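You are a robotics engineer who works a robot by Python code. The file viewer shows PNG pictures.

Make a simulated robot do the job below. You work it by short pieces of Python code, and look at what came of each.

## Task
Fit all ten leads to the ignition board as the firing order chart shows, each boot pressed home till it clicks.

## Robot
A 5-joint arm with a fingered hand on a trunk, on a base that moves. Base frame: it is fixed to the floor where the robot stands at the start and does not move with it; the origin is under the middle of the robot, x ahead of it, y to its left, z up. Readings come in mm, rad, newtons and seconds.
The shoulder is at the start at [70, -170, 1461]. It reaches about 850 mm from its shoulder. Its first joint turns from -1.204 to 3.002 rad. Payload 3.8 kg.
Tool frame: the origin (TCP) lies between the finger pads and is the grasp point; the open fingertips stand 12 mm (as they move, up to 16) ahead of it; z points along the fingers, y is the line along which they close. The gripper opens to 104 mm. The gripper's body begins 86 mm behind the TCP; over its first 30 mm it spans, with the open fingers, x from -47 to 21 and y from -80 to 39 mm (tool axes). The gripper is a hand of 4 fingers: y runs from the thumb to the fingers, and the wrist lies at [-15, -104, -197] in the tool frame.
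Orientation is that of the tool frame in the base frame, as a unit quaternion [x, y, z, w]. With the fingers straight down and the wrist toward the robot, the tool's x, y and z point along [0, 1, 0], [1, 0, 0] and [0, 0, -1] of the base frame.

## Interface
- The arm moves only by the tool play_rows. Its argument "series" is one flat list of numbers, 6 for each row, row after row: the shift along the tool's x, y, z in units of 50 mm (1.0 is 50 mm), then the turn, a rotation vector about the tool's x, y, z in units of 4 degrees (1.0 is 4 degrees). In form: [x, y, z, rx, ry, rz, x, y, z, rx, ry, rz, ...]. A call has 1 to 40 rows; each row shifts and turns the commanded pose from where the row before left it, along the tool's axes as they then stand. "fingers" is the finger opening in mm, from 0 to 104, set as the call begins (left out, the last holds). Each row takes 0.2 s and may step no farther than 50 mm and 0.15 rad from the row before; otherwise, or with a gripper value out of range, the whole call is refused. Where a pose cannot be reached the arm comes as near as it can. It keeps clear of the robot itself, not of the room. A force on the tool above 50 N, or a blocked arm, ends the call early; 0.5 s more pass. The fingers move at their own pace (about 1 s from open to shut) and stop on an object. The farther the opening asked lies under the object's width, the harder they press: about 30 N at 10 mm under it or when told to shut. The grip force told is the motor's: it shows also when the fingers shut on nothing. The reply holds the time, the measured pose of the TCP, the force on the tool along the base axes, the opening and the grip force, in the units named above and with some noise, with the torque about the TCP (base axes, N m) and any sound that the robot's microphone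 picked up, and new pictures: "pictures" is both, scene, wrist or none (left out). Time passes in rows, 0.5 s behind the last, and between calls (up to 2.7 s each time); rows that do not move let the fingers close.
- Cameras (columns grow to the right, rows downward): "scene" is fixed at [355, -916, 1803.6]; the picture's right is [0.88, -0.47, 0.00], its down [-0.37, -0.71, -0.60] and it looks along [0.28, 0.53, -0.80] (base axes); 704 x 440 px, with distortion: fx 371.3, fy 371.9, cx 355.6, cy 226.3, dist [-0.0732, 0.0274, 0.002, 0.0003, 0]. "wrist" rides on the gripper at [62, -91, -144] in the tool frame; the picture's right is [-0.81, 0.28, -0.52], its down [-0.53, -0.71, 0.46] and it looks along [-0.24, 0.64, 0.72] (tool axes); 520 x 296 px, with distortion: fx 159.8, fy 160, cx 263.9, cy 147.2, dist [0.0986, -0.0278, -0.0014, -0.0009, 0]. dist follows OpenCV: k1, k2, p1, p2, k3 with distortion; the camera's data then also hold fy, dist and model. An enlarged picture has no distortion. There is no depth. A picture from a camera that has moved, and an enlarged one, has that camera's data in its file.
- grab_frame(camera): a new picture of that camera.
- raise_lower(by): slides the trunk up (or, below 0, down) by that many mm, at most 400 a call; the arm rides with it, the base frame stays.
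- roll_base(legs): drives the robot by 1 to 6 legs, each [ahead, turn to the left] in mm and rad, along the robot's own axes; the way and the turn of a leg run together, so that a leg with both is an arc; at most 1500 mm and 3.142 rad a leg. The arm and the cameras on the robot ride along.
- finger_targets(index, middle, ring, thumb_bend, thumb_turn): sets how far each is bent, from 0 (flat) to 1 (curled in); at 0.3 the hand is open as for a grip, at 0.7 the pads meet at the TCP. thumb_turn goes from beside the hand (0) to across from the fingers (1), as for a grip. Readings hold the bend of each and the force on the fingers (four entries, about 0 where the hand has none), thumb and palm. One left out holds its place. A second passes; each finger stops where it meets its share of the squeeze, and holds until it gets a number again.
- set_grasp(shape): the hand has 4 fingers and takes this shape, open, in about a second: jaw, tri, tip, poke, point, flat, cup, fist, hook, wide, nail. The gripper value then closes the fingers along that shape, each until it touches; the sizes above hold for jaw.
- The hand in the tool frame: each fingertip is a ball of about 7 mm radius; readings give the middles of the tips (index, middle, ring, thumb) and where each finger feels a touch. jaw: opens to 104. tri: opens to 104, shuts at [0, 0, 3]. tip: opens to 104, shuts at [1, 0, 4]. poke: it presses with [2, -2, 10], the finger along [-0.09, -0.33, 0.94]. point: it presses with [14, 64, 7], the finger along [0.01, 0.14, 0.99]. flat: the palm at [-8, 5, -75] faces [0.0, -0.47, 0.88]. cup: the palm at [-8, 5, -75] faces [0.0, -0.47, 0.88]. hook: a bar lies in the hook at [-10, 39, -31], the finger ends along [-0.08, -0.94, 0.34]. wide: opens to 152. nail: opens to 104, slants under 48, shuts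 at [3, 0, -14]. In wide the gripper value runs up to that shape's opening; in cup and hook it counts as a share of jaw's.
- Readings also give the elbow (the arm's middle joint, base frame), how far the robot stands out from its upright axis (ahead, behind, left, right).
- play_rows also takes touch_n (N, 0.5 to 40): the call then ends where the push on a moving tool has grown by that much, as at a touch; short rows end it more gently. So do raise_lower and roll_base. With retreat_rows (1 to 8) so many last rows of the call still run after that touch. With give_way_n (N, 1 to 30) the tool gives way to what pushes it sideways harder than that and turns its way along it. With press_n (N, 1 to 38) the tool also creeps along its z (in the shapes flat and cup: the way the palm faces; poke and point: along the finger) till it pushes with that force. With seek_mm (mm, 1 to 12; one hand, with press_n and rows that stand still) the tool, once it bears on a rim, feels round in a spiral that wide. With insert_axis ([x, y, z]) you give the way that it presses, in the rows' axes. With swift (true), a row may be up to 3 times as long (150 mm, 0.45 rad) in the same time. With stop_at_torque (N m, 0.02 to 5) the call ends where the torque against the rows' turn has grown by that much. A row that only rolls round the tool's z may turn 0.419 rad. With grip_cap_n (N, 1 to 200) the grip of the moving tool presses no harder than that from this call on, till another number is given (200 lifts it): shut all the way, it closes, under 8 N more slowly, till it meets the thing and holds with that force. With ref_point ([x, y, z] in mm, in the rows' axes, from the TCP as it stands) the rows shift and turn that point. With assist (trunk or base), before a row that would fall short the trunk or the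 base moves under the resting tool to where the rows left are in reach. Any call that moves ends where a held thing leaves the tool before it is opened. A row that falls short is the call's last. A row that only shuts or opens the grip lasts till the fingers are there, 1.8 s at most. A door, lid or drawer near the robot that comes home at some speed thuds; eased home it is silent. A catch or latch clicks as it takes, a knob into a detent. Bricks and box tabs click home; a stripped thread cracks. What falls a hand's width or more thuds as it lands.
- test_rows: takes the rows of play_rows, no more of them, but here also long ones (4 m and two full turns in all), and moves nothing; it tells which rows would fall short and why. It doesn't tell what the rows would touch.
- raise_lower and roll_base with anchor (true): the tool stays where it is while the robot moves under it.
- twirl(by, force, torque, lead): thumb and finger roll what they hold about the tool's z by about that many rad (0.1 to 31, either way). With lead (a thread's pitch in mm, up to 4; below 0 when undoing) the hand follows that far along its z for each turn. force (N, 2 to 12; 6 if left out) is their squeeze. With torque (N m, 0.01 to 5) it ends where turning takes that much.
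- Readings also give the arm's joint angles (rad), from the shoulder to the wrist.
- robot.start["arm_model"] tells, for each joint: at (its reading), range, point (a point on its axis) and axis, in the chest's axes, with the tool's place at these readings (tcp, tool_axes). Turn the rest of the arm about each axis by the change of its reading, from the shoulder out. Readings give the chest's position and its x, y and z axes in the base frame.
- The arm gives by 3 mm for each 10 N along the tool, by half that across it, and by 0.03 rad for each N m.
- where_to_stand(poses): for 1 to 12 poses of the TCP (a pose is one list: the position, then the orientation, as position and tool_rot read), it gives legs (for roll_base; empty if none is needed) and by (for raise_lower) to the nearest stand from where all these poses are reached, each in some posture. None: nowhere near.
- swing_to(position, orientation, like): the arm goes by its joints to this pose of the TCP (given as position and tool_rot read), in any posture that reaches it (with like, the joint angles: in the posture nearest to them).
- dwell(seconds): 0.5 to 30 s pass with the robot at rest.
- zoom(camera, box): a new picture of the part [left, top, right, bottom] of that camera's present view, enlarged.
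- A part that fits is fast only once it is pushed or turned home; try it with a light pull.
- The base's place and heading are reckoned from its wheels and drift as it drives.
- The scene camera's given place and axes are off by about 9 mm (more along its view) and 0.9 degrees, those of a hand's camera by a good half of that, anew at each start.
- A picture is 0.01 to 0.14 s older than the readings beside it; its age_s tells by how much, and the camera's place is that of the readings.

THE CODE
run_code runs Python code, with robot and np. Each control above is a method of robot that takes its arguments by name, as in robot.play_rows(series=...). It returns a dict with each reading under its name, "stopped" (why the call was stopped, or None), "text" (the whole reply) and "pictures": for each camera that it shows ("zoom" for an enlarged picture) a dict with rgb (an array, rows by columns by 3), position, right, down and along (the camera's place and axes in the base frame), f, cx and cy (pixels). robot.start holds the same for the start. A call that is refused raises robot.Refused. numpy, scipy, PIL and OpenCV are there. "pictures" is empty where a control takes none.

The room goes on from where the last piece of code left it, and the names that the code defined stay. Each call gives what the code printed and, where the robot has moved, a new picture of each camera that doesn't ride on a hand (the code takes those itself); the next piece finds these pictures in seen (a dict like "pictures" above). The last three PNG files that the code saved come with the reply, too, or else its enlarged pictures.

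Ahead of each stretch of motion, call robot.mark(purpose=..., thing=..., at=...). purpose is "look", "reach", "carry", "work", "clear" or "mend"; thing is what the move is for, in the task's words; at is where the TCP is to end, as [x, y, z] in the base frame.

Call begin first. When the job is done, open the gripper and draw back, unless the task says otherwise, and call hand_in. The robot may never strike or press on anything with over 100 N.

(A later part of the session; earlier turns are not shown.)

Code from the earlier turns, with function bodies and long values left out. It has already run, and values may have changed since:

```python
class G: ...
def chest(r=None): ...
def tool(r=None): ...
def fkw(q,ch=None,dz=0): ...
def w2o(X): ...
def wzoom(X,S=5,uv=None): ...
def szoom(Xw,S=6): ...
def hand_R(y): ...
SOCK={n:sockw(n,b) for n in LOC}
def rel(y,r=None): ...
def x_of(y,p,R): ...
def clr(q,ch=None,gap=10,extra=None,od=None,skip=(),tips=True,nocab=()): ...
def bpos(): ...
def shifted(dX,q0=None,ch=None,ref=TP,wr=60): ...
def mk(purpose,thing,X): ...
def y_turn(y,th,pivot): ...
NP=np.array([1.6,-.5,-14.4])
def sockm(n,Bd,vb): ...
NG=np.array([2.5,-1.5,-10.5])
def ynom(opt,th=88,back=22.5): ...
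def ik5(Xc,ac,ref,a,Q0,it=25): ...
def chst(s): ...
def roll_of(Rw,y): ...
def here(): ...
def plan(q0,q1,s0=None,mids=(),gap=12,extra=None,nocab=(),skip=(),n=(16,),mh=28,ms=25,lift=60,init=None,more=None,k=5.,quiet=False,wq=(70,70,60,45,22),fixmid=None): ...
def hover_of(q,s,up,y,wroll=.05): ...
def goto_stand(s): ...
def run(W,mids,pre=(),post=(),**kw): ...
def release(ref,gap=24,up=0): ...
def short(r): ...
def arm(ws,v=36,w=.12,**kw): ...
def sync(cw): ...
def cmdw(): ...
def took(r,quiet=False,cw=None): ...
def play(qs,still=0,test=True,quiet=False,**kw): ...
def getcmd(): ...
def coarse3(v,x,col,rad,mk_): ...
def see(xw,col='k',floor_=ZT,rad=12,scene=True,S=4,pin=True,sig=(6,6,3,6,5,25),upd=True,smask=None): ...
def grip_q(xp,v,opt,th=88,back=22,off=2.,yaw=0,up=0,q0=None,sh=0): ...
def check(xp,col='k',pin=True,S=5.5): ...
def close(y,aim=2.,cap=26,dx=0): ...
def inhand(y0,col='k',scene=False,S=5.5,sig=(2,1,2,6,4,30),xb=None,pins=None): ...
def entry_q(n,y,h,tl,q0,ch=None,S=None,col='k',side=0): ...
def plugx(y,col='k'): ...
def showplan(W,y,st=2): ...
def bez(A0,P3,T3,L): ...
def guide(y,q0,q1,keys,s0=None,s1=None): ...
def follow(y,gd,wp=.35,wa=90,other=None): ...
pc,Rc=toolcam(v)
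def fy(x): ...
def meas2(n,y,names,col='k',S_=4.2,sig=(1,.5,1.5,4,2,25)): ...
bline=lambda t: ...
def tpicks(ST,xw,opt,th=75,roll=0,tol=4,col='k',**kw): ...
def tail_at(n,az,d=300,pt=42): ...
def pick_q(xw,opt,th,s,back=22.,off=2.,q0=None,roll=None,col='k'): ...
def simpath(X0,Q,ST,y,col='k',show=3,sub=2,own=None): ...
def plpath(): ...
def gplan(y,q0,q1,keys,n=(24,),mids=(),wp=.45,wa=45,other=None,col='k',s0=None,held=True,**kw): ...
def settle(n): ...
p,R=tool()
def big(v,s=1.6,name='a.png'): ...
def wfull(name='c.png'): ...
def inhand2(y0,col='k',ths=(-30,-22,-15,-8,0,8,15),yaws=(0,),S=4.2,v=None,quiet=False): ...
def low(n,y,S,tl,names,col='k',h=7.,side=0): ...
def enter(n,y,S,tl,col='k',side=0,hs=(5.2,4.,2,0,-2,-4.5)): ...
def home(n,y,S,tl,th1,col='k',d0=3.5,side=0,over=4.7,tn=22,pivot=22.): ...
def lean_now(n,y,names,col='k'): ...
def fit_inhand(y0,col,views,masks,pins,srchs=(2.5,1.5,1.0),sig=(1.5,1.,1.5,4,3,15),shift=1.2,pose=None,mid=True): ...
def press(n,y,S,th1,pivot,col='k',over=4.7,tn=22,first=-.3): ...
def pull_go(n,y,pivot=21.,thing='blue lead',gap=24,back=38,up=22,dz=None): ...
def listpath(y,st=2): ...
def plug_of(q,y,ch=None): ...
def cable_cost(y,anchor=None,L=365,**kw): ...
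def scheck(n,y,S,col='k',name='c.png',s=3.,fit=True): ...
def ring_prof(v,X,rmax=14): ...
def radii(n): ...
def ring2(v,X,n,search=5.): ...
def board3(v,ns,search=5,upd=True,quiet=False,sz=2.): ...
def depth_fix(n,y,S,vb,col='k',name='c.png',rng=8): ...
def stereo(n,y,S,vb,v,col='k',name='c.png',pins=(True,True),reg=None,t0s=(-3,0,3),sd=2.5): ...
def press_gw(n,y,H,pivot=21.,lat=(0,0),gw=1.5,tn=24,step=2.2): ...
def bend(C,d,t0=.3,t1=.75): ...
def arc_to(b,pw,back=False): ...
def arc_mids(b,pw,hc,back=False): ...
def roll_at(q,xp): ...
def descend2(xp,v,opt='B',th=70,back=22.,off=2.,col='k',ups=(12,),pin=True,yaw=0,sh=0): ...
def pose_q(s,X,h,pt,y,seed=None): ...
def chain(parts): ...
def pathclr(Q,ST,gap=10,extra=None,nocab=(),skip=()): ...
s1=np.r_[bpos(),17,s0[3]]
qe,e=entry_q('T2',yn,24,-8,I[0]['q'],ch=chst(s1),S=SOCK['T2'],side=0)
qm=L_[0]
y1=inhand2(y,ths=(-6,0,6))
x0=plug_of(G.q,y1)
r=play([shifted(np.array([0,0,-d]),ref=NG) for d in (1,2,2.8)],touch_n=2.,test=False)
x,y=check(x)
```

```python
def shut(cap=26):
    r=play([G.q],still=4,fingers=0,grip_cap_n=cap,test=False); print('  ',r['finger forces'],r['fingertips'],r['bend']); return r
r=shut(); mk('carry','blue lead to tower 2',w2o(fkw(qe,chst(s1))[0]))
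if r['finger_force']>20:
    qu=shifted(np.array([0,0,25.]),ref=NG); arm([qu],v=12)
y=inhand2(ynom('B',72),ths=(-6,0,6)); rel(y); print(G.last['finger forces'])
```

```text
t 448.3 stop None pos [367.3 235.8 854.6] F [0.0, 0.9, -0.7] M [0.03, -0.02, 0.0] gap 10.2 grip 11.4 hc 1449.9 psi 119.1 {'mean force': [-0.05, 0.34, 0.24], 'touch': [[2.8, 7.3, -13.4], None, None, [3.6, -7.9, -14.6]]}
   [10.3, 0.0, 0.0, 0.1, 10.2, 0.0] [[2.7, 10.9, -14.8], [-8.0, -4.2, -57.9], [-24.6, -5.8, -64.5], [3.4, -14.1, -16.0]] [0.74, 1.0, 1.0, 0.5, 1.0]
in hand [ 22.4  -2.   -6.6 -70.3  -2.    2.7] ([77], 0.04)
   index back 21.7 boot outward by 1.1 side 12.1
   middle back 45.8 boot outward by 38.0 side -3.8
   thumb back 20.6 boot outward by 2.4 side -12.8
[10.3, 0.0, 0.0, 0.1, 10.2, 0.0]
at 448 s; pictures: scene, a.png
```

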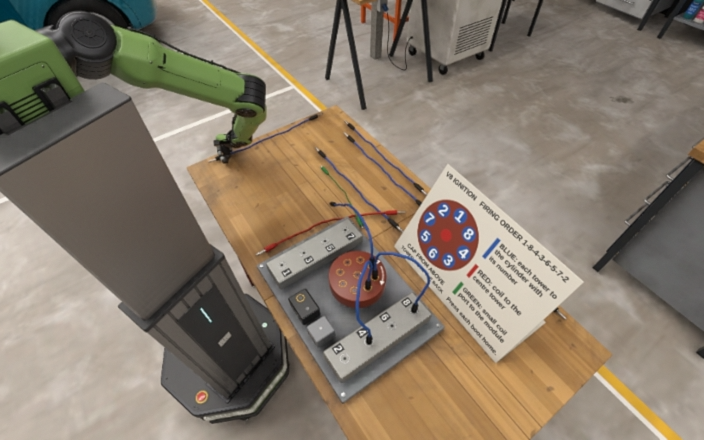

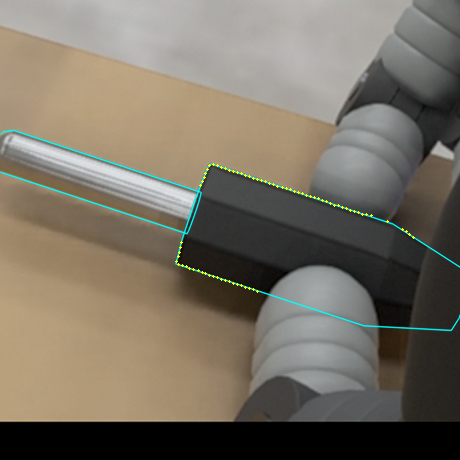

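```python
for r_ in G.log:
    if r_.get('shape')=='nail' and r_['time_s']>290: print(r_['time_s'],r_['finger_gap'],r_['finger_force'],r_['bend'],r_['finger forces'],r_['fingertips'][1])
```

```text
290.4 7.7 25.6 [0.74, 1.0, 1.0, 0.5, 1.0] [21.8, 0.1, 0.0, 0.0, 23.5, 0.0] [-8.1, -3.6, -58.2]
293.7 7.6 26.1 [0.74, 1.0, 1.0, 0.5, 1.0] [21.4, 0.1, 0.1, 0.0, 22.9, 0.0] [-8.1, -3.6, -58.2]
294.9 7.5 25.9 [0.74, 1.0, 1.0, 0.5, 1.0] [21.4, 0.1, 0.0, 0.0, 23.1, 0.0] [-8.1, -3.6, -58.2]
296.2 7.5 25.6 [0.74, 1.0, 1.0, 0.5, 1.0] [21.3, 0.1, 0.0, 0.1, 23.1, 0.0] [-8.1, -3.6, -58.2]
297.8 7.0 25.7 [0.74, 1.0, 1.0, 0.5, 1.0] [24.3, 0.0, 0.0, 0.1, 28.2, 0.1] [-8.1, -3.6, -58.2]
300.8 6.6 26.2 [0.75, 1.0, 1.0, 0.5, 1.0] [25.7, 0.1, 0.0, 0.0, 29.0, 0.1] [-8.1, -3.6, -58.2]
301.6 5.2 25.9 [0.74, 1.0, 1.0, 0.5, 1.0] [22.8, 0.0, 0.0, 0.1, 27.9, 0.0] [-8.1, -3.6, -58.2]
303.9 25.5 0.0 [0.71, 0.93, 0.96, 0.5, 1.0] [0.0, 0.0, 0.0, 0.0, 0.0, 0.0] [-8.0, -3.2, -47.7]
305.1 25.5 0.0 [0.71, 0.93, 0.95, 0.5, 1.0] [0.0, 0.1, 0.0, 0.0, 0.1, 0.1] [-8.0, -4.4, -47.8]
307.5 25.5 0.0 [0.71, 0.93, 0.95, 0.5, 1.0] [0.1, 0.0, 0.0, 0.0, 0.0, 0.1] [-8.0, -4.4, -47.8]
308.6 25.5 0.1 [0.71, 0.93, 0.95, 0.5, 1.0] [0.0, 0.0, 0.0, 0.0, 0.0, 0.1] [-8.0, -4.4, -47.8]
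310.4 25.5 0.1 [0.71, 0.93, 0.95, 0.5, 1.0] [0.0, 0.0, 0.0, 0.0, 0.1, 0.0] [-8.0, -4.4, -47.8]
315.8 25.4 0.1 [0.71, 0.93, 0.95, 0.5, 1.0] [0.0, 0.0, 0.0, 0.0, 0.0, 0.0] [-8.0, -4.4, -47.8]
317.3 25.4 0.0 [0.71, 0.93, 0.95, 0.5, 1.0] [0.1, 0.0, 0.1, 0.0, 0.0, 0.0] [-8.0, -4.4, -47.8]
318.7 9.8 26.0 [0.74, 0.95, 0.98, 0.5, 1.0] [22.3, 0.1, 0.0, 0.1, 22.2, 0.0] [-8.4, -3.9, -51.2]
325.0 5.3 26.1 [0.74, 1.0, 1.0, 0.5, 1.0] [25.5, 0.0, 0.0, 0.0, 27.3, 0.0] [-8.1, -2.1, -57.6]
332.1 6.1 25.9 [0.74, 1.0, 1.0, 0.5, 1.0] [25.6, 0.0, 0.0, 0.1, 24.8, 0.1] [-8.1, -2.1, -57.6]
333.7 6.2 26.2 [0.74, 1.0, 1.0, 0.5, 1.0] [25.8, 0.1, 0.1, 0.1, 24.7, 0.1] [-8.1, -2.1, -57.6]
335.5 6.8 25.8 [0.74, 1.0, 1.0, 0.5, 1.0] [26.0, 0.1, 0.0, 0.1, 24.5, 0.1] [-8.1, -2.1, -57.6]
338.2 6.9 26.2 [0.74, 1.0, 1.0, 0.5, 1.0] [25.9, 0.0, 0.0, 0.0, 26.2, 0.1] [-8.1, -2.1, -57.6]
339.2 6.9 26.2 [0.74, 1.0, 1.0, 0.5, 1.0] [26.9, 0.1, 0.0, 0.0, 24.5, 0.0] [-8.1, -2.1, -57.6]
340.1 19.8 0.0 [0.72, 1.0, 1.0, 0.5, 1.0] [0.1, 0.1, 0.0, 0.0, 0.0, 0.1] [-7.8, -2.4, -57.0]
341.3 23.9 0.1 [0.71, 0.93, 0.95, 0.5, 1.0] [0.0, 0.1, 0.0, 0.1, 0.0, 0.0] [-8.9, -4.3, -48.2]
349.2 27.0 0.1 [0.71, 0.93, 0.95, 0.5, 1.0] [0.0, 0.1, 0.0, 0.0, 0.0, 0.1] [-8.9, -4.3, -48.2]
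350.7 27.0 0.1 [0.71, 0.93, 0.95, 0.5, 1.0] [0.1, 0.0, 0.0, 0.0, 0.0, 0.0] [-8.9, -4.3, -48.2]
352.2 9.6 26.2 [0.74, 0.96, 0.98, 0.5, 1.0] [20.2, 0.0, 0.0, 0.0, 20.5, 0.0] [-9.0, -3.7, -52.3]
353.5 8.6 26.0 [0.74, 1.0, 1.0, 0.5, 1.0] [21.9, 0.1, 0.0, 0.1, 22.1, 0.0] [-8.9, -1.8, -58.9]
358.1 8.4 26.0 [0.74, 1.0, 1.0, 0.5, 1.0] [22.8, 0.0, 0.0, 0.0, 23.4, 0.0] [-8.9, -1.8, -58.9]
369.5 8.4 25.4 [0.74, 1.0, 1.0, 0.5, 1.0] [23.7, 0.0, 0.0, 0.0, 24.7, 0.0] [-8.9, -1.8, -58.9]
370.7 8.4 26.3 [0.74, 1.0, 1.0, 0.5, 1.0] [23.7, 0.1, 0.0, 0.0, 24.7, 0.0] [-8.9, -1.8, -58.9]
372.3 8.4 25.4 [0.74, 1.0, 1.0, 0.5, 1.0] [24.2, 0.0, 0.0, 0.1, 25.0, 0.0] [-8.9, -1.8, -58.9]
374.4 8.2 26.3 [0.74, 1.0, 1.0, 0.5, 1.0] [24.0, 0.0, 0.1, 0.0, 24.0, 0.0] [-8.9, -1.8, -58.9]
377.1 8.1 25.9 [0.74, 1.0, 1.0, 0.5, 1.0] [25.4, 0.0, 0.0, 0.1, 26.0, 0.1] [-8.9, -1.8, -58.9]
378.1 7.8 26.0 [0.74, 1.0, 1.0, 0.5, 1.0] [25.7, 0.0, 0.0, 0.0, 23.2, 0.0] [-8.9, -1.8, -58.9]
378.8 7.9 26.0 [0.74, 1.0, 1.0, 0.5, 1.0] [24.9, 0.0, 0.1, 0.0, 22.9, 0.0] [-8.9, -1.8, -58.9]
380.1 20.6 0.0 [0.72, 1.0, 1.0, 0.5, 1.0] [0.1, 0.0, 0.0, 0.0, 0.1, 0.1] [-9.0, -3.1, -57.9]
381.5 24.8 0.1 [0.71, 0.93, 0.95, 0.5, 1.0] [0.0, 0.0, 0.1, 0.0, 0.1, 0.0] [-9.5, -3.5, -46.9]
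389.9 26.3 0.1 [0.71, 0.93, 0.95, 0.5, 1.0] [0.1, 0.0, 0.0, 0.1, 0.0, 0.0] [-9.5, -3.5, -46.9]
392.4 26.3 0.1 [0.71, 0.93, 0.95, 0.5, 1.0] [0.1, 0.1, 0.0, 0.0, 0.0, 0.0] [-9.5, -3.5, -46.9]
393.8 26.3 0.0 [0.71, 0.93, 0.95, 0.5, 1.0] [0.1, 0.0, 0.1, 0.0, 0.0, 0.1] [-9.5, -3.5, -46.9]
395.3 9.4 26.0 [0.74, 0.96, 0.98, 0.5, 1.0] [20.9, 0.0, 0.0, 0.0, 21.5, 0.0] [-8.8, -3.0, -51.6]
400.8 7.7 26.3 [0.74, 1.0, 1.0, 0.5, 1.0] [21.6, 0.0, 0.1, 0.0, 26.0, 0.0] [-8.3, -1.9, -57.9]
402.8 7.7 26.4 [0.74, 1.0, 1.0, 0.5, 1.0] [22.9, 0.0, 0.1, 0.0, 23.6, 0.1] [-8.3, -1.9, -57.9]
408.3 7.7 25.6 [0.74, 1.0, 1.0, 0.5, 1.0] [23.6, 0.0, 0.0, 0.0, 23.9, 0.0] [-8.3, -1.9, -57.9]
409.5 7.7 26.4 [0.74, 1.0, 1.0, 0.5, 1.0] [23.8, 0.0, 0.0, 0.0, 24.1, 0.1] [-8.3, -1.9, -57.9]
411.1 7.7 25.4 [0.74, 1.0, 1.0, 0.5, 1.0] [24.1, 0.0, 0.1, 0.1, 24.9, 0.0] [-8.3, -1.9, -57.9]
414.0 8.1 25.8 [0.74, 1.0, 1.0, 0.5, 1.0] [26.5, 0.1, 0.0, 0.1, 27.4, 0.0] [-8.3, -1.9, -57.9]
416.1 8.1 26.4 [0.74, 1.0, 1.0, 0.5, 1.0] [27.9, 0.1, 0.0, 0.1, 27.9, 0.1] [-8.3, -1.9, -57.9]
417.1 7.4 26.3 [0.74, 1.0, 1.0, 0.5, 1.0] [29.5, 0.0, 0.0, 0.0, 25.1, 0.1] [-8.3, -1.9, -57.9]
419.5 23.6 0.0 [0.71, 0.93, 0.95, 0.5, 1.0] [0.0, 0.1, 0.1, 0.0, 0.0, 0.0] [-8.0, -3.5, -47.8]
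420.7 23.6 0.2 [0.71, 0.93, 0.95, 0.5, 1.0] [0.1, 0.0, 0.0, 0.0, 0.0, 0.1] [-8.0, -3.5, -47.8]
424.3 26.1 0.1 [0.71, 0.93, 0.95, 0.5, 1.0] [0.0, 0.1, 0.1, 0.1, 0.0, 0.0] [-8.4, -4.3, -47.1]
429.1 26.1 0.1 [0.71, 0.93, 0.95, 0.5, 1.0] [0.0, 0.0, 0.1, 0.1, 0.0, 0.0] [-8.4, -4.3, -47.1]
433.2 26.1 0.2 [0.71, 0.93, 0.95, 0.5, 1.0] [0.0, 0.0, 0.0, 0.0, 0.0, 0.1] [-8.4, -4.3, -47.1]
435.3 26.1 0.0 [0.71, 0.93, 0.95, 0.5, 1.0] [0.1, 0.0, 0.0, 0.0, 0.0, 0.1] [-8.4, -4.3, -47.1]
437.5 7.8 12.2 [0.74, 1.0, 1.0, 0.5, 1.0] [11.5, 0.0, 0.0, 0.1, 12.4, 0.0] [-7.8, -2.8, -57.0]
438.0 7.8 11.7 [0.74, 1.0, 1.0, 0.5, 1.0] [11.5, 0.1, 0.0, 0.0, 12.3, 0.0] [-7.8, -2.8, -57.0]
439.1 7.4 26.3 [0.74, 1.0, 1.0, 0.5, 1.0] [24.0, 0.0, 0.0, 0.0, 23.4, 0.1] [-7.8, -2.8, -57.0]
440.3 7.2 12.3 [0.74, 1.0, 1.0, 0.5, 1.0] [14.2, 0.0, 0.1, 0.0, 13.9, 0.0] [-7.8, -1.3, -58.8]
441.7 7.1 11.6 [0.74, 1.0, 1.0, 0.5, 1.0] [13.3, 0.1, 0.0, 0.0, 12.3, 0.1] [-8.0, -2.3, -57.8]
444.0 7.2 14.6 [0.74, 1.0, 1.0, 0.5, 1.0] [15.3, 0.0, 0.1, 0.0, 14.4, 0.1] [-8.0, -2.3, -57.8]
445.4 22.2 0.0 [0.71, 0.93, 0.96, 0.5, 1.0] [0.1, 0.0, 0.0, 0.0, 0.0, 0.0] [-8.5, -3.8, -48.1]
446.2 22.0 0.1 [0.71, 0.93, 0.95, 0.5, 1.0] [0.0, 0.0, 0.0, 0.0, 0.9, 0.0] [-7.9, -4.2, -47.4]
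448.3 10.2 11.4 [0.74, 1.0, 1.0, 0.5, 1.0] [10.3, 0.0, 0.0, 0.1, 10.2, 0.0] [-8.0, -4.2, -57.9]
at 448 s; pictures: none, as the robot has not moved
```

```python
qu=shifted(np.array([0,0,25.]),ref=NG); r=arm([qu],v=5,fingers=0.5,grip_cap_n=26); print(r['finger forces'])
r=took(robot.dwell(seconds=.8)); print(r['finger forces'])
y=inhand2(y,ths=(-6,0,6)); rel(y)
```

```text
t 450.2 stop None pos [367.3 236.9 879.7] F [0.8, -0.3, -0.4] M [-0.06, -0.01, 0.05] gap 9.5 grip 11.7 hc 1449.9 psi 119.1 {'touch': [[4.0, 7.6, -13.6], None, None, [4.1, -7.8, -13.7]]}
[9.9, 0.0, 0.0, 0.1, 9.9, 0.0]
t 451.0 stop None pos [367.4 236.6 879.8] F [-0.4, 0.1, -0.8] M [-0.01, 0.01, -0.02] gap 9.5 grip 11.1 hc 1449.9 psi 119.1 {'mean force': [-0.07, -0.33, -0.24], 'touch': [[3.9, 7.0, -13.0], None, None, [3.5, -7.9, -14.2]]}
[10.1, 0.1, 0.0, 0.0, 10.0, 0.1]
in hand [ 23.   -2.8  -7.6 -73.   -3.6   6.3] ([80], 0.03)
   index back 20.7 boot outward by 0.2 side 11.8
   middle back 44.1 boot outward by 40.0 side -1.7
   thumb back 20.4 boot outward by 1.2 side -12.5
at 451 s; pictures: scene, a.png
```

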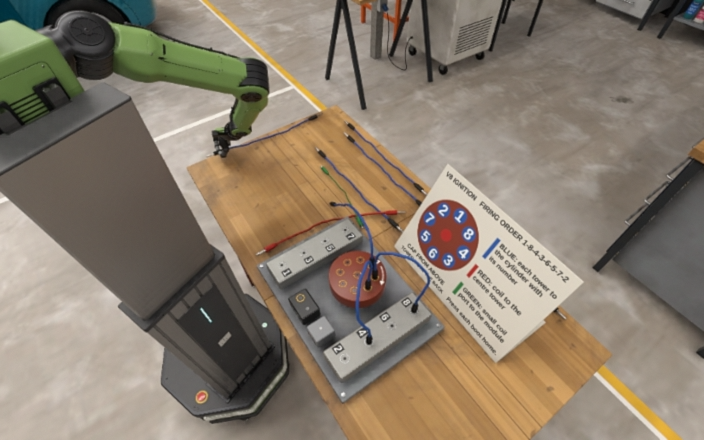

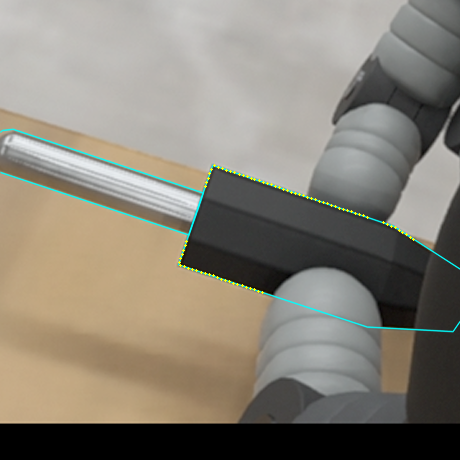

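```python
r=play([G.q],still=1,fingers=2,grip_cap_n=28,test=False); print(r['finger forces'])
r=took(robot.dwell(seconds=1.2)); print(r['finger forces'])
y=inhand2(y,ths=(-6,0,6)); rel(y)
```

```text
t 451.5 stop None pos [367.6 236.7 879.6] F [-0.6, -0.3, -0.1] M [-0.02, 0.02, -0.02] gap 9.3 grip 12.1 hc 1449.9 psi 119.1 {'touch': [[2.3, 7.3, -13.1], None, None, [3.3, -8.7, -14.2]]}
[11.0, 0.0, 0.1, 0.0, 11.1, 0.0]
t 452.7 stop None pos [367.6 236.7 879.6] F [-0.4, 0.8, -1.2] M [0.04, 0.02, -0.01] gap 9.3 grip 12.3 hc 1449.9 psi 119.1 {'mean force': [-0.15, 0.07, -0.23], 'touch': [[2.6, 6.8, -12.8], None, None, [3.0, -8.8, -13.3]]}
[11.1, 0.1, 0.0, 0.0, 11.2, 0.0]
in hand [ 22.6  -1.8  -6.6 -72.8  -2.1   5.7] ([79], 0.04)
   index back 21.4 boot outward by 0.0 side 12.3
   middle back 44.1 boot outward by 41.0 side -1.6
   thumb back 20.5 boot outward by 2.2 side -13.0
at 453 s; pictures: scene, a.png
```

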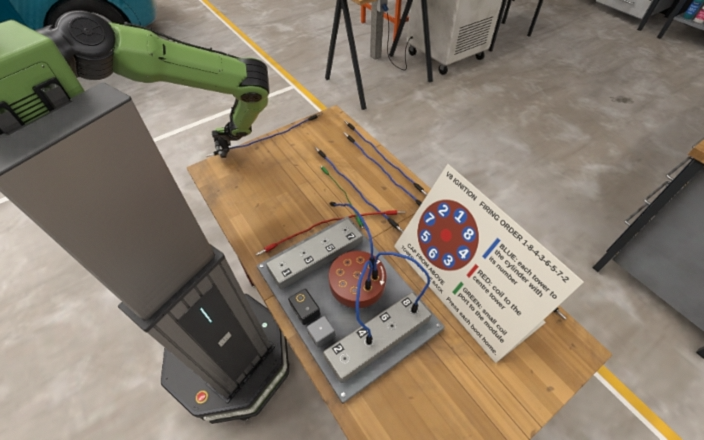

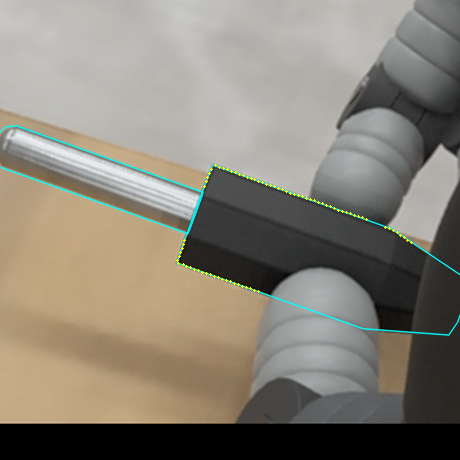

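```python
mk('mend','weak grip on the blue lead for tower 2',fkw(G.q)[0]-[0,0,24])
r=play([shifted(np.array([0,0,-d]),ref=NG) for d in (8,16,21,23.5)],test=False)
r=play([G.q],fingers=32,grip_cap_n=200,test=False)
x0=plug_of(G.q,y); x0[2]=868.; x0[4]=-.5; x,y=check(x0)
```

```text
t 453.8 stop None pos [368.2 235.3 856.4] F [0.0, 0.1, -0.5] M [0.02, 0.0, 0.0] gap 9.4 grip 12.4 hc 1449.9 psi 119.1 {'touch': [[3.3, 6.5, -13.0], None, None, [2.7, -8.6, -14.2]]}
t 455.0 stop None pos [368.4 235.5 856.4] F [-0.3, -0.3, -0.3] M [-0.02, -0.01, -0.01] gap 32.4 grip 0.1 hc 1449.9 psi 119.1 {'mean force': [0.12, 0.06, 0.22]}
fit [ 347.89  231.73  867.93 -174.07   -0.     -2.68] sd [0.1 0.3 0.3 0.3 0.4 1. ] shift [] [126] 0.23
[ 22.18  -2.21  -5.12 -70.26  -1.75   0.  ]
   index back 22.5 boot outward by 1.3 side 24.1
   middle back 43.9 boot outward by 32.3 side -1.4
   thumb back 21.5 boot outward by 2.4 side -22.6
at 455 s; pictures: scene, c.png
```

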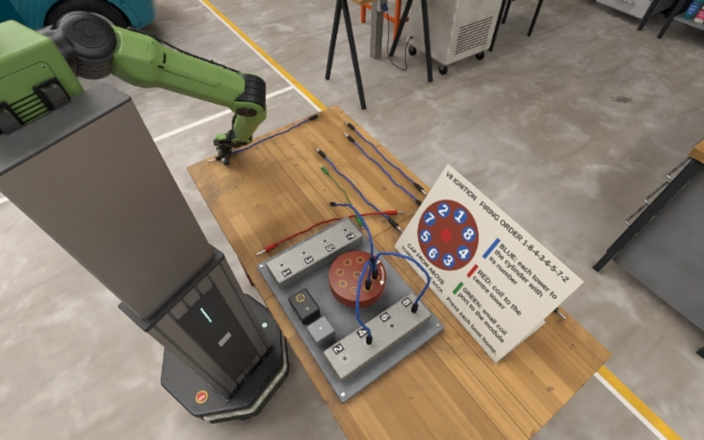

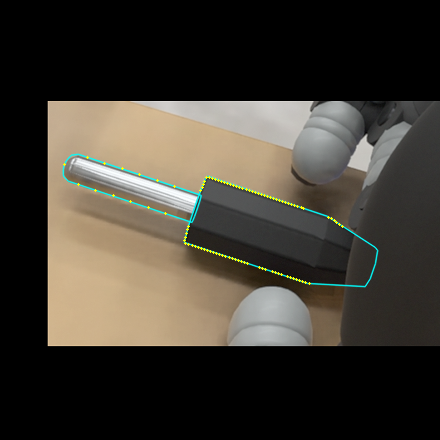

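```python
def close(y,aim=2.,cap=26,dx=0):
    ft=np.array(G.last['fingertips']); a=hand_R(y)[:,0]; c=(ft[0]+ft[3])/2; w=y[:3]+a*((c-y[:3])@a); off=w[2]-c[2]; pm,Rm=cmdw(); d=np.array([dx,0,off-aim])
    if np.abs(d).max()<.8: d[1]=np.copysign(.8,w[1]-c[1])
    ch=chest(); Q,err,_,_=ik5((ch[1].T@(pm+Rm@(NP+d)-ch[0]))[None],(ch[1].T@Rm@a)[None],NP,a,G.q[None])
    r=play([Q[0]],still=4,fingers=0,grip_cap_n=cap,test=False); print('  ',r['finger forces'],r['fingertips'],r['bend']); assert r['finger_gap']>3.5 and r['finger forces'][4]>8,'no grip'; return r
r=close(y,aim=.9); mk('carry','blue lead to tower 2',w2o(fkw(qe,chst(s1))[0]))
qu=shifted(np.array([0,0,25.]),ref=NG); r=arm([qu],v=12); print(r['finger forces'])
y=inhand2(ynom('B',72),ths=(-6,0,6)); rel(y)
```

```text
t 456.5 stop None pos [368. 237. 855.] F [-0.8, -0.3, 0.2] M [-0.02, -0.02, 0.01] gap 10.4 grip 25.9 hc 1449.9 psi 119.1 {'mean force': [-0.04, -0.29, 0.59], 'touch': [[5.7, 5.7, -13.2], None, None, [5.2, -8.4, -12.9]]}
   [13.9, 0.1, 0.0, 0.1, 14.0, 0.0] [[5.5, 12.0, -14.5], [-9.1, -3.3, -50.0], [-24.6, -7.1, -56.6], [2.7, -14.8, -16.0]] [0.75, 0.94, 0.96, 0.5, 1.0]
t 458.0 stop None pos [366.5 237.  880.4] F [-0.3, -0.2, -0.5] M [-0.02, 0.0, 0.02] gap 7.7 grip 25.9 hc 1449.9 psi 119.1 {'touch': [[3.3, 5.9, -11.8], None, None, [3.8, -9.5, -12.6]]}
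[24.4, 0.1, 0.1, 0.1, 24.6, 0.0]
in hand [ 22.5  -1.6  -6.1 -72.6  -1.4   4.3] ([82], 0.05)
   index back 21.2 boot outward by 1.6 side 12.1
   middle back 45.3 boot outward by 40.2 side -1.3
   thumb back 20.3 boot outward by 2.6 side -12.8
at 458 s; pictures: scene, a.png
```

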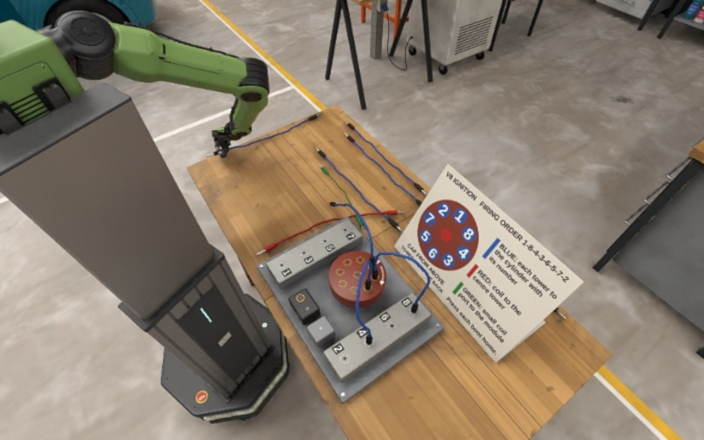

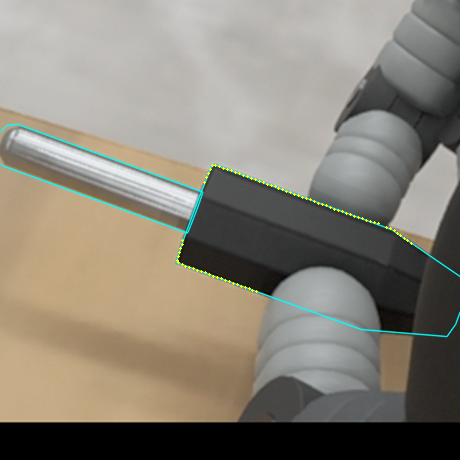

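```python
s0=here(); s1=np.r_[bpos(),17,s0[3]]; yn=y_turn(y,-77,22); qm=pose_q(s1,[565,-345,1155],-72,66,yn,qm)[0]
Wa=gplan(yn,G.q,qm,[([362,222,985],192,12),([348,222,1095],215,38),([272,260,1165],280,58)],n=(18,),wp=.6,wa=25)
arm(list(Wa[0]),v=26,w=.11); print(G.last['finger forces']); big(robot.grab_frame(camera='scene')['pictures']['scene'],1.6,'b.png')
goto_stand(s1); print(here(),G.last['finger forces'])
y=inhand2(y,ths=(-22,-15,-8,0,8)); big(szoom(np.array([560,-260,1000]),3),1.6,'c.png')
```

```text
cost 6818 hard 45 th1 @1 soft 64 elbow @1 top 1179 len 459
t 464.9 stop None pos [ 133.4  308.7 1168.8] F [-0.2, 1.7, 0.0] M [0.01, -0.04, 0.01] gap 7.3 grip 25.3 hc 1449.9 psi 119.1 {'touch': [[1.6, 6.1, -12.0], None, None, [2.1, -8.2, -13.0]]}
[26.3, 0.0, 0.0, 0.0, 25.7, 0.1]
t 470.0 stop None pos [ 558.4 -335.2 1170. ] F [0.7, 0.1, 0.1] M [-0.04, 0.01, -0.01] gap 7.0 grip 25.5 hc 1449.4 psi 16.8 {'touch': [[1.2, 5.9, -10.8], None, None, [1.6, -9.0, -14.0]]}
[  93.14 -180.21   16.87 1449.4 ] [23.4, 0.1, 0.0, 0.1, 23.0, 0.1]
in hand [ 22.3  -0.1  -5.2 -73.6   2.5   3.7] ([83], 0.18)
at 471 s; pictures: scene, b.png, a.png, c.png
```

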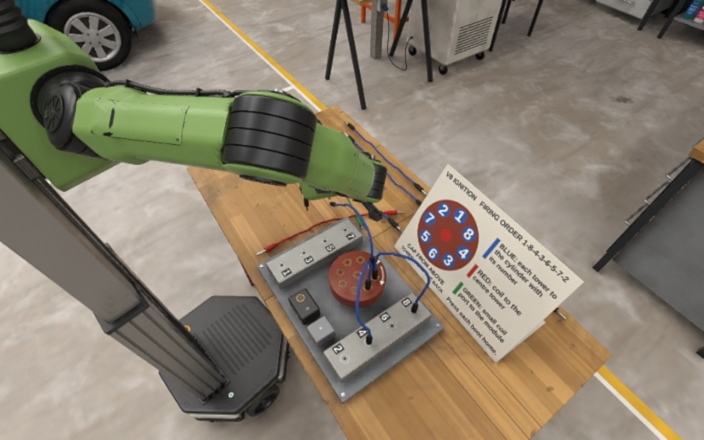

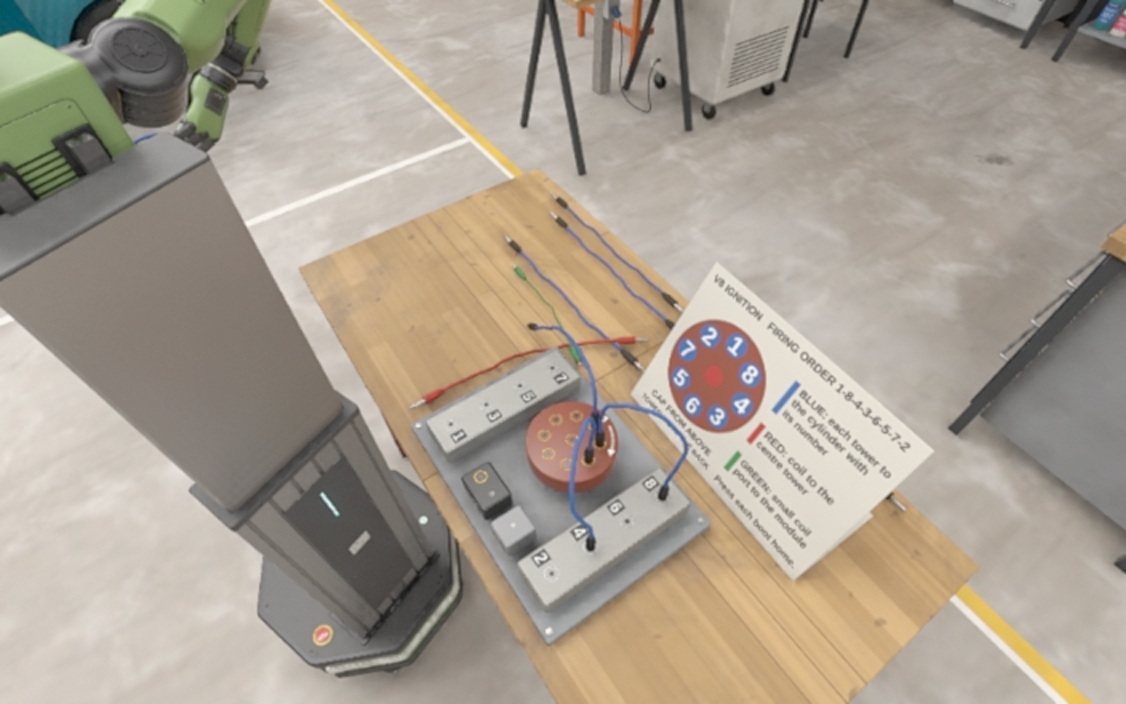

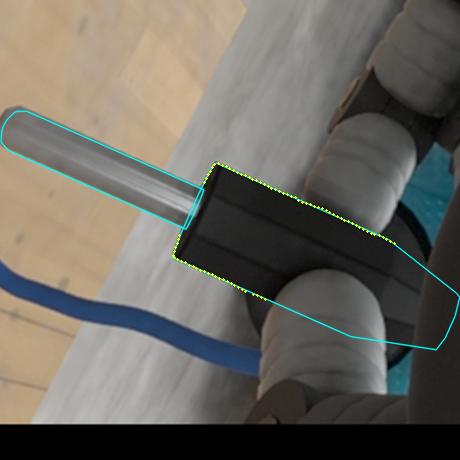

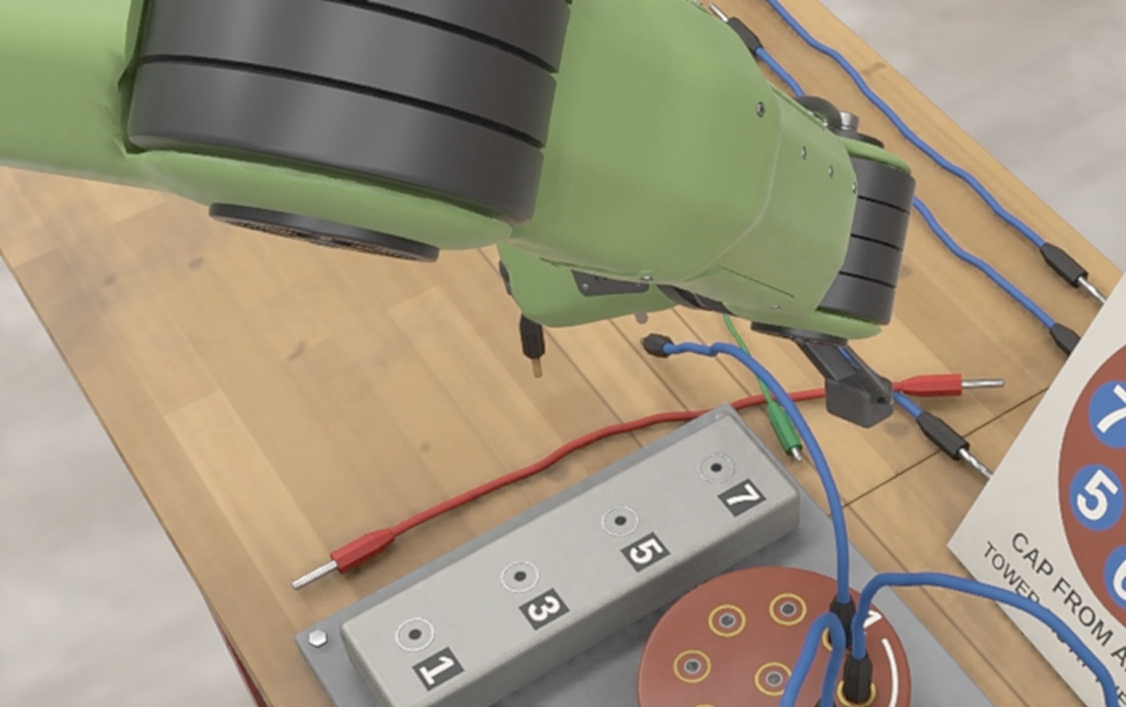

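```python
TL=-4; qe,e=entry_q('T2',y,34,TL,qe); print(e,clr(qe))
Wb=gplan(y,G.q,qe,[([578,-375,1080],-75,72),([596,-420,1035],-100,82)],n=(10,),wp=.4,wa=25)
arm(list(Wb[0]),v=24,w=.11,still=1)
y=inhand2(y,ths=(-10,-5,0,5)); CAP=['T2','T7','T5','T6','C','T3']
vb=wzoom(w2o(SOCK['T7'])*.6+w2o(SOCK['C'])*.4,3.2); Bd,xb=board3(vb,CAP,search=11); big(vb,2.4,'b.png')
big(szoom(np.array([590,-330,950]),3.5),1.6,'c.png')
```

```text
-1.0489241666050795 ((31.4, 'th1', 'boot T1'), (10.5, 'th0', '1'))
cost 1692 hard 38 plug @9 soft 19 th0 @9 top 1170 len 195
t 474.5 stop None pos [ 615.9 -450.4 1026.1] F [0.6, -0.8, -1.4] M [-0.04, -0.01, -0.02] gap 7.1 grip 26.3 hc 1449.5 psi 16.8 {'touch': [[1.5, 4.8, -11.5], None, None, [4.0, -9.1, -14.4]]}
in hand [ 22.7   0.8  -5.7 -75.5   5.6   1.8] ([56], 0.16)
board [-0.6  1.   0.6  0.2  2.1  0.3] [('T2', np.float64(0.4), np.float64(0.1), 0.2), ('T7', np.float64(0.4), np.float64(-0.2), 0.1), ('T5', np.float64(0.34), np.float64(-0.8), 0.2), ('T6', np.float64(0.34), np.float64(0.0), 0.2), ('C', np.float64(0.41), np.float64(0.1), 0.6)]
at 475 s; pictures: scene, a.png, b.png, c.png
```

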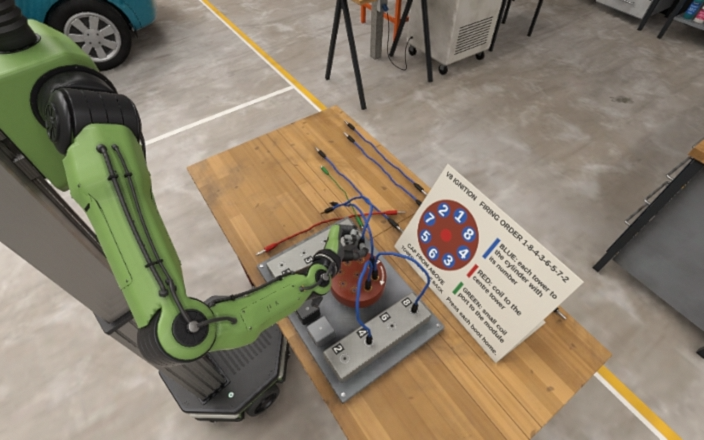

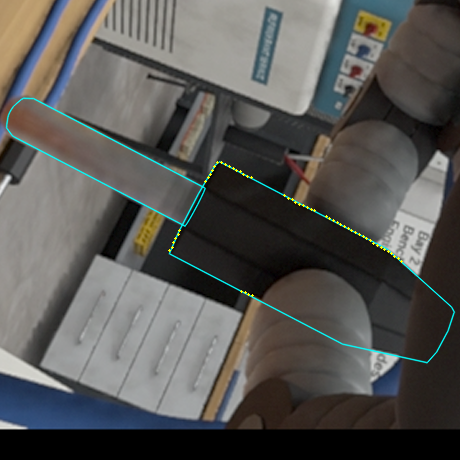

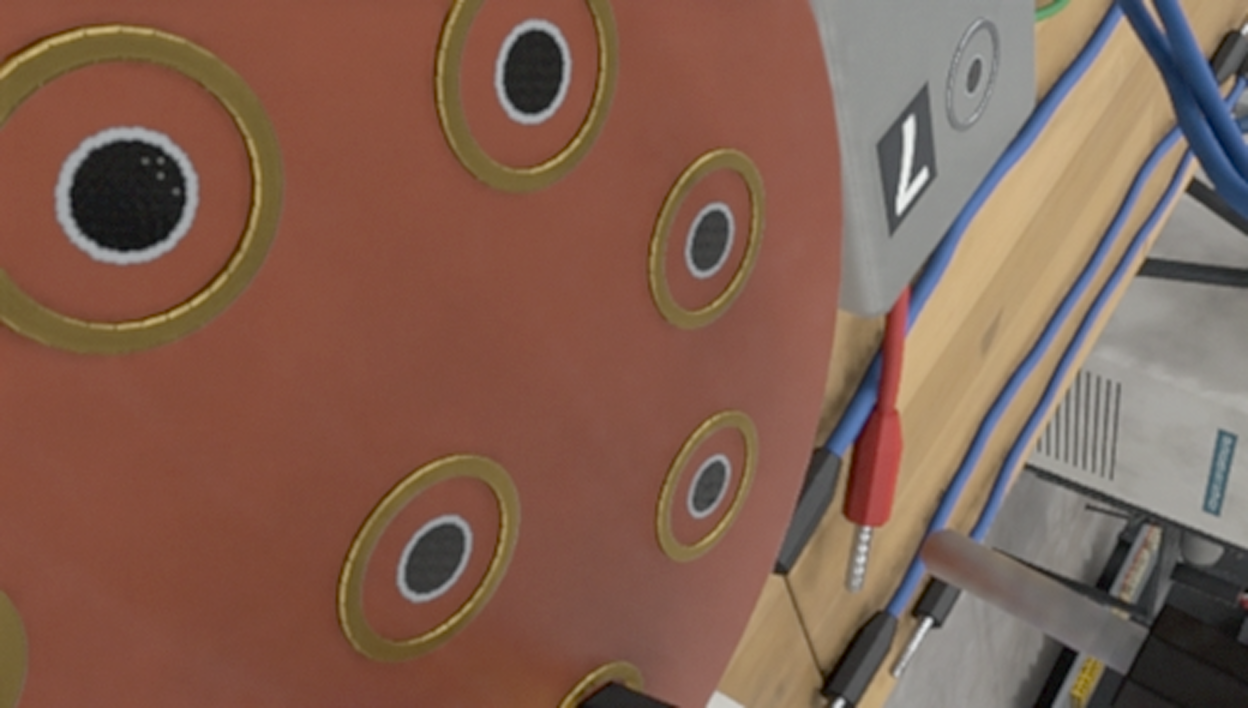

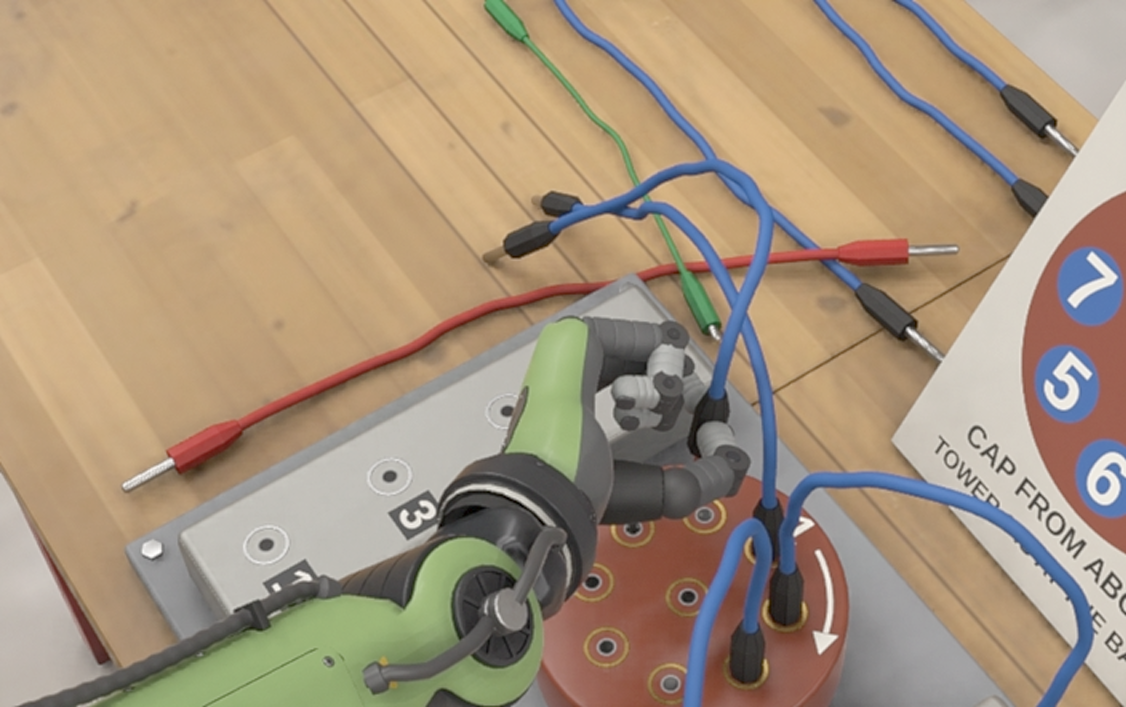

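```python
S=sockm('T2',Bd,vb); TL=-5
def low2(n,y,S,tl,names,reg=None,col='k',hs=(16,7.5),side=0,st=True):
    qs=[]; q=G.q
    for h in hs: q,e=entry_q(n,y,h,tl,q,S=S,col=col,side=side); qs.append(q)
    print('e %.0f'%e,clr(q)); arm(qs,v=12,w=.07,still=1); y,S=meas2(n,y,names,col); big(G.v,2.4,'b.png')
    return stereo(n,y,S,G.vb,G.v,col,reg=reg) if st else (y,S)
y,S=low2('T2',y,S,TL,['T2','T7','C','T5'],reg=['C','T6','T3'])
```

```text
e -7 ((11.6, 'th0', 'boot T1'), (8.6, 'th1', '1'))
t 476.1 stop None pos [ 616.5 -451.9  998.2] F [-0.3, -0.1, 0.2] M [-0.03, -0.02, 0.01] gap 7.1 grip 26.0 hc 1449.5 psi 16.8 {'touch': [[1.5, 5.5, -10.2], None, None, [3.3, -9.4, -14.0]]}
board [-0.3  0.5  1.3  5.5  2.2 -0.5] [('T2', np.float64(0.37), np.float64(-0.7), 0.2), ('T7', np.float64(0.4), np.float64(0.1), 0.5), ('C', np.float64(0.41), np.float64(-0.1), 0.1), ('T5', np.float64(0.29), np.float64(-2.0), 0.2)]
y [ 22.5   0.3  -5.5 -74.6   4.4   6.3] [82] 0.15 ball-S [ 0.8 -1.   6.7] dir [-0.07 -0.01 -1.  ]
stereo y [ 23.   -0.4  -6.5 -77.6   2.4   6.9] t 1.1 [ 0. -0. -0.] [124, 79] 174 ball-S [-2.9 -2.7  7.1] dir [-0.13 -0.04 -0.99]
at 476 s; pictures: scene, a.png, b.png, c.png
```

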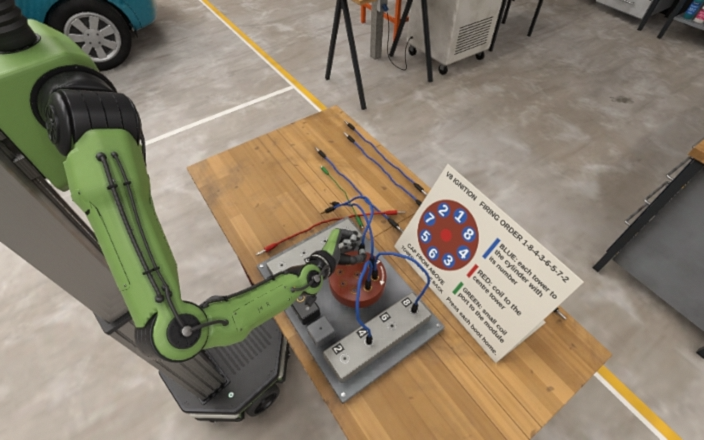

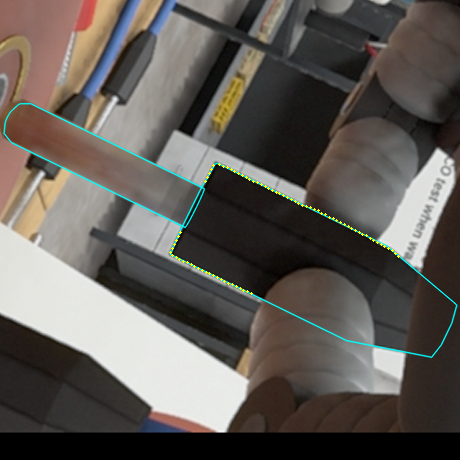

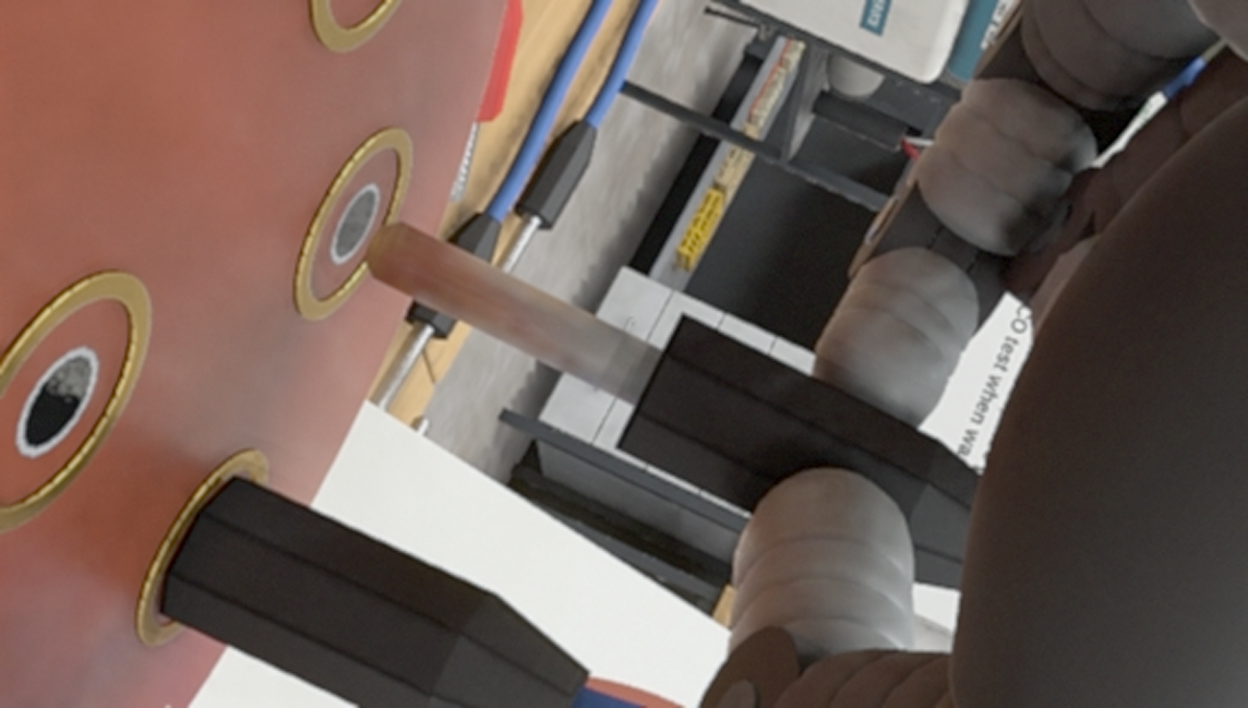

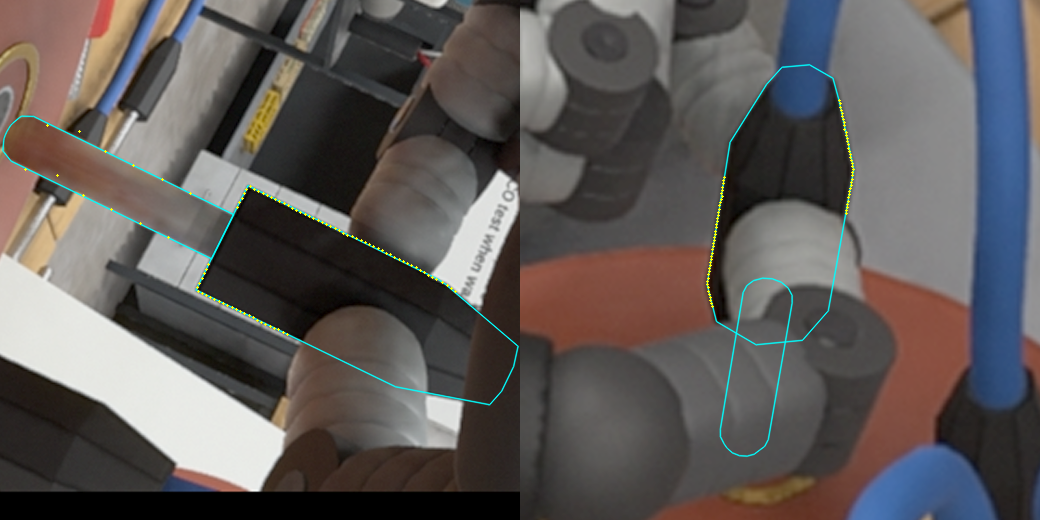

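```python
TL=-6
mk('work','press the blue lead boot home in tower 2',fkw(G.q)[0]-[0,0,35])
r=enter('T2',y,S+[-.6,-.3,0],TL,hs=(5.6,4.2,2,0,-2,-3.5))
```

```text
t 478.1 stop None pos [ 620.1 -452.   988.9] F [-0.5, 0.2, 0.2] M [-0.02, -0.01, -0.01] gap 7.1 grip 26.7 hc 1450.4 psi 16.8 {'touch': [[2.0, 5.0, -11.0], None, None, [2.4, -9.1, -14.4]]}
ball-S [-0.2 -0.1 -3.3]
at 478 s; pictures: scene, b.png
```

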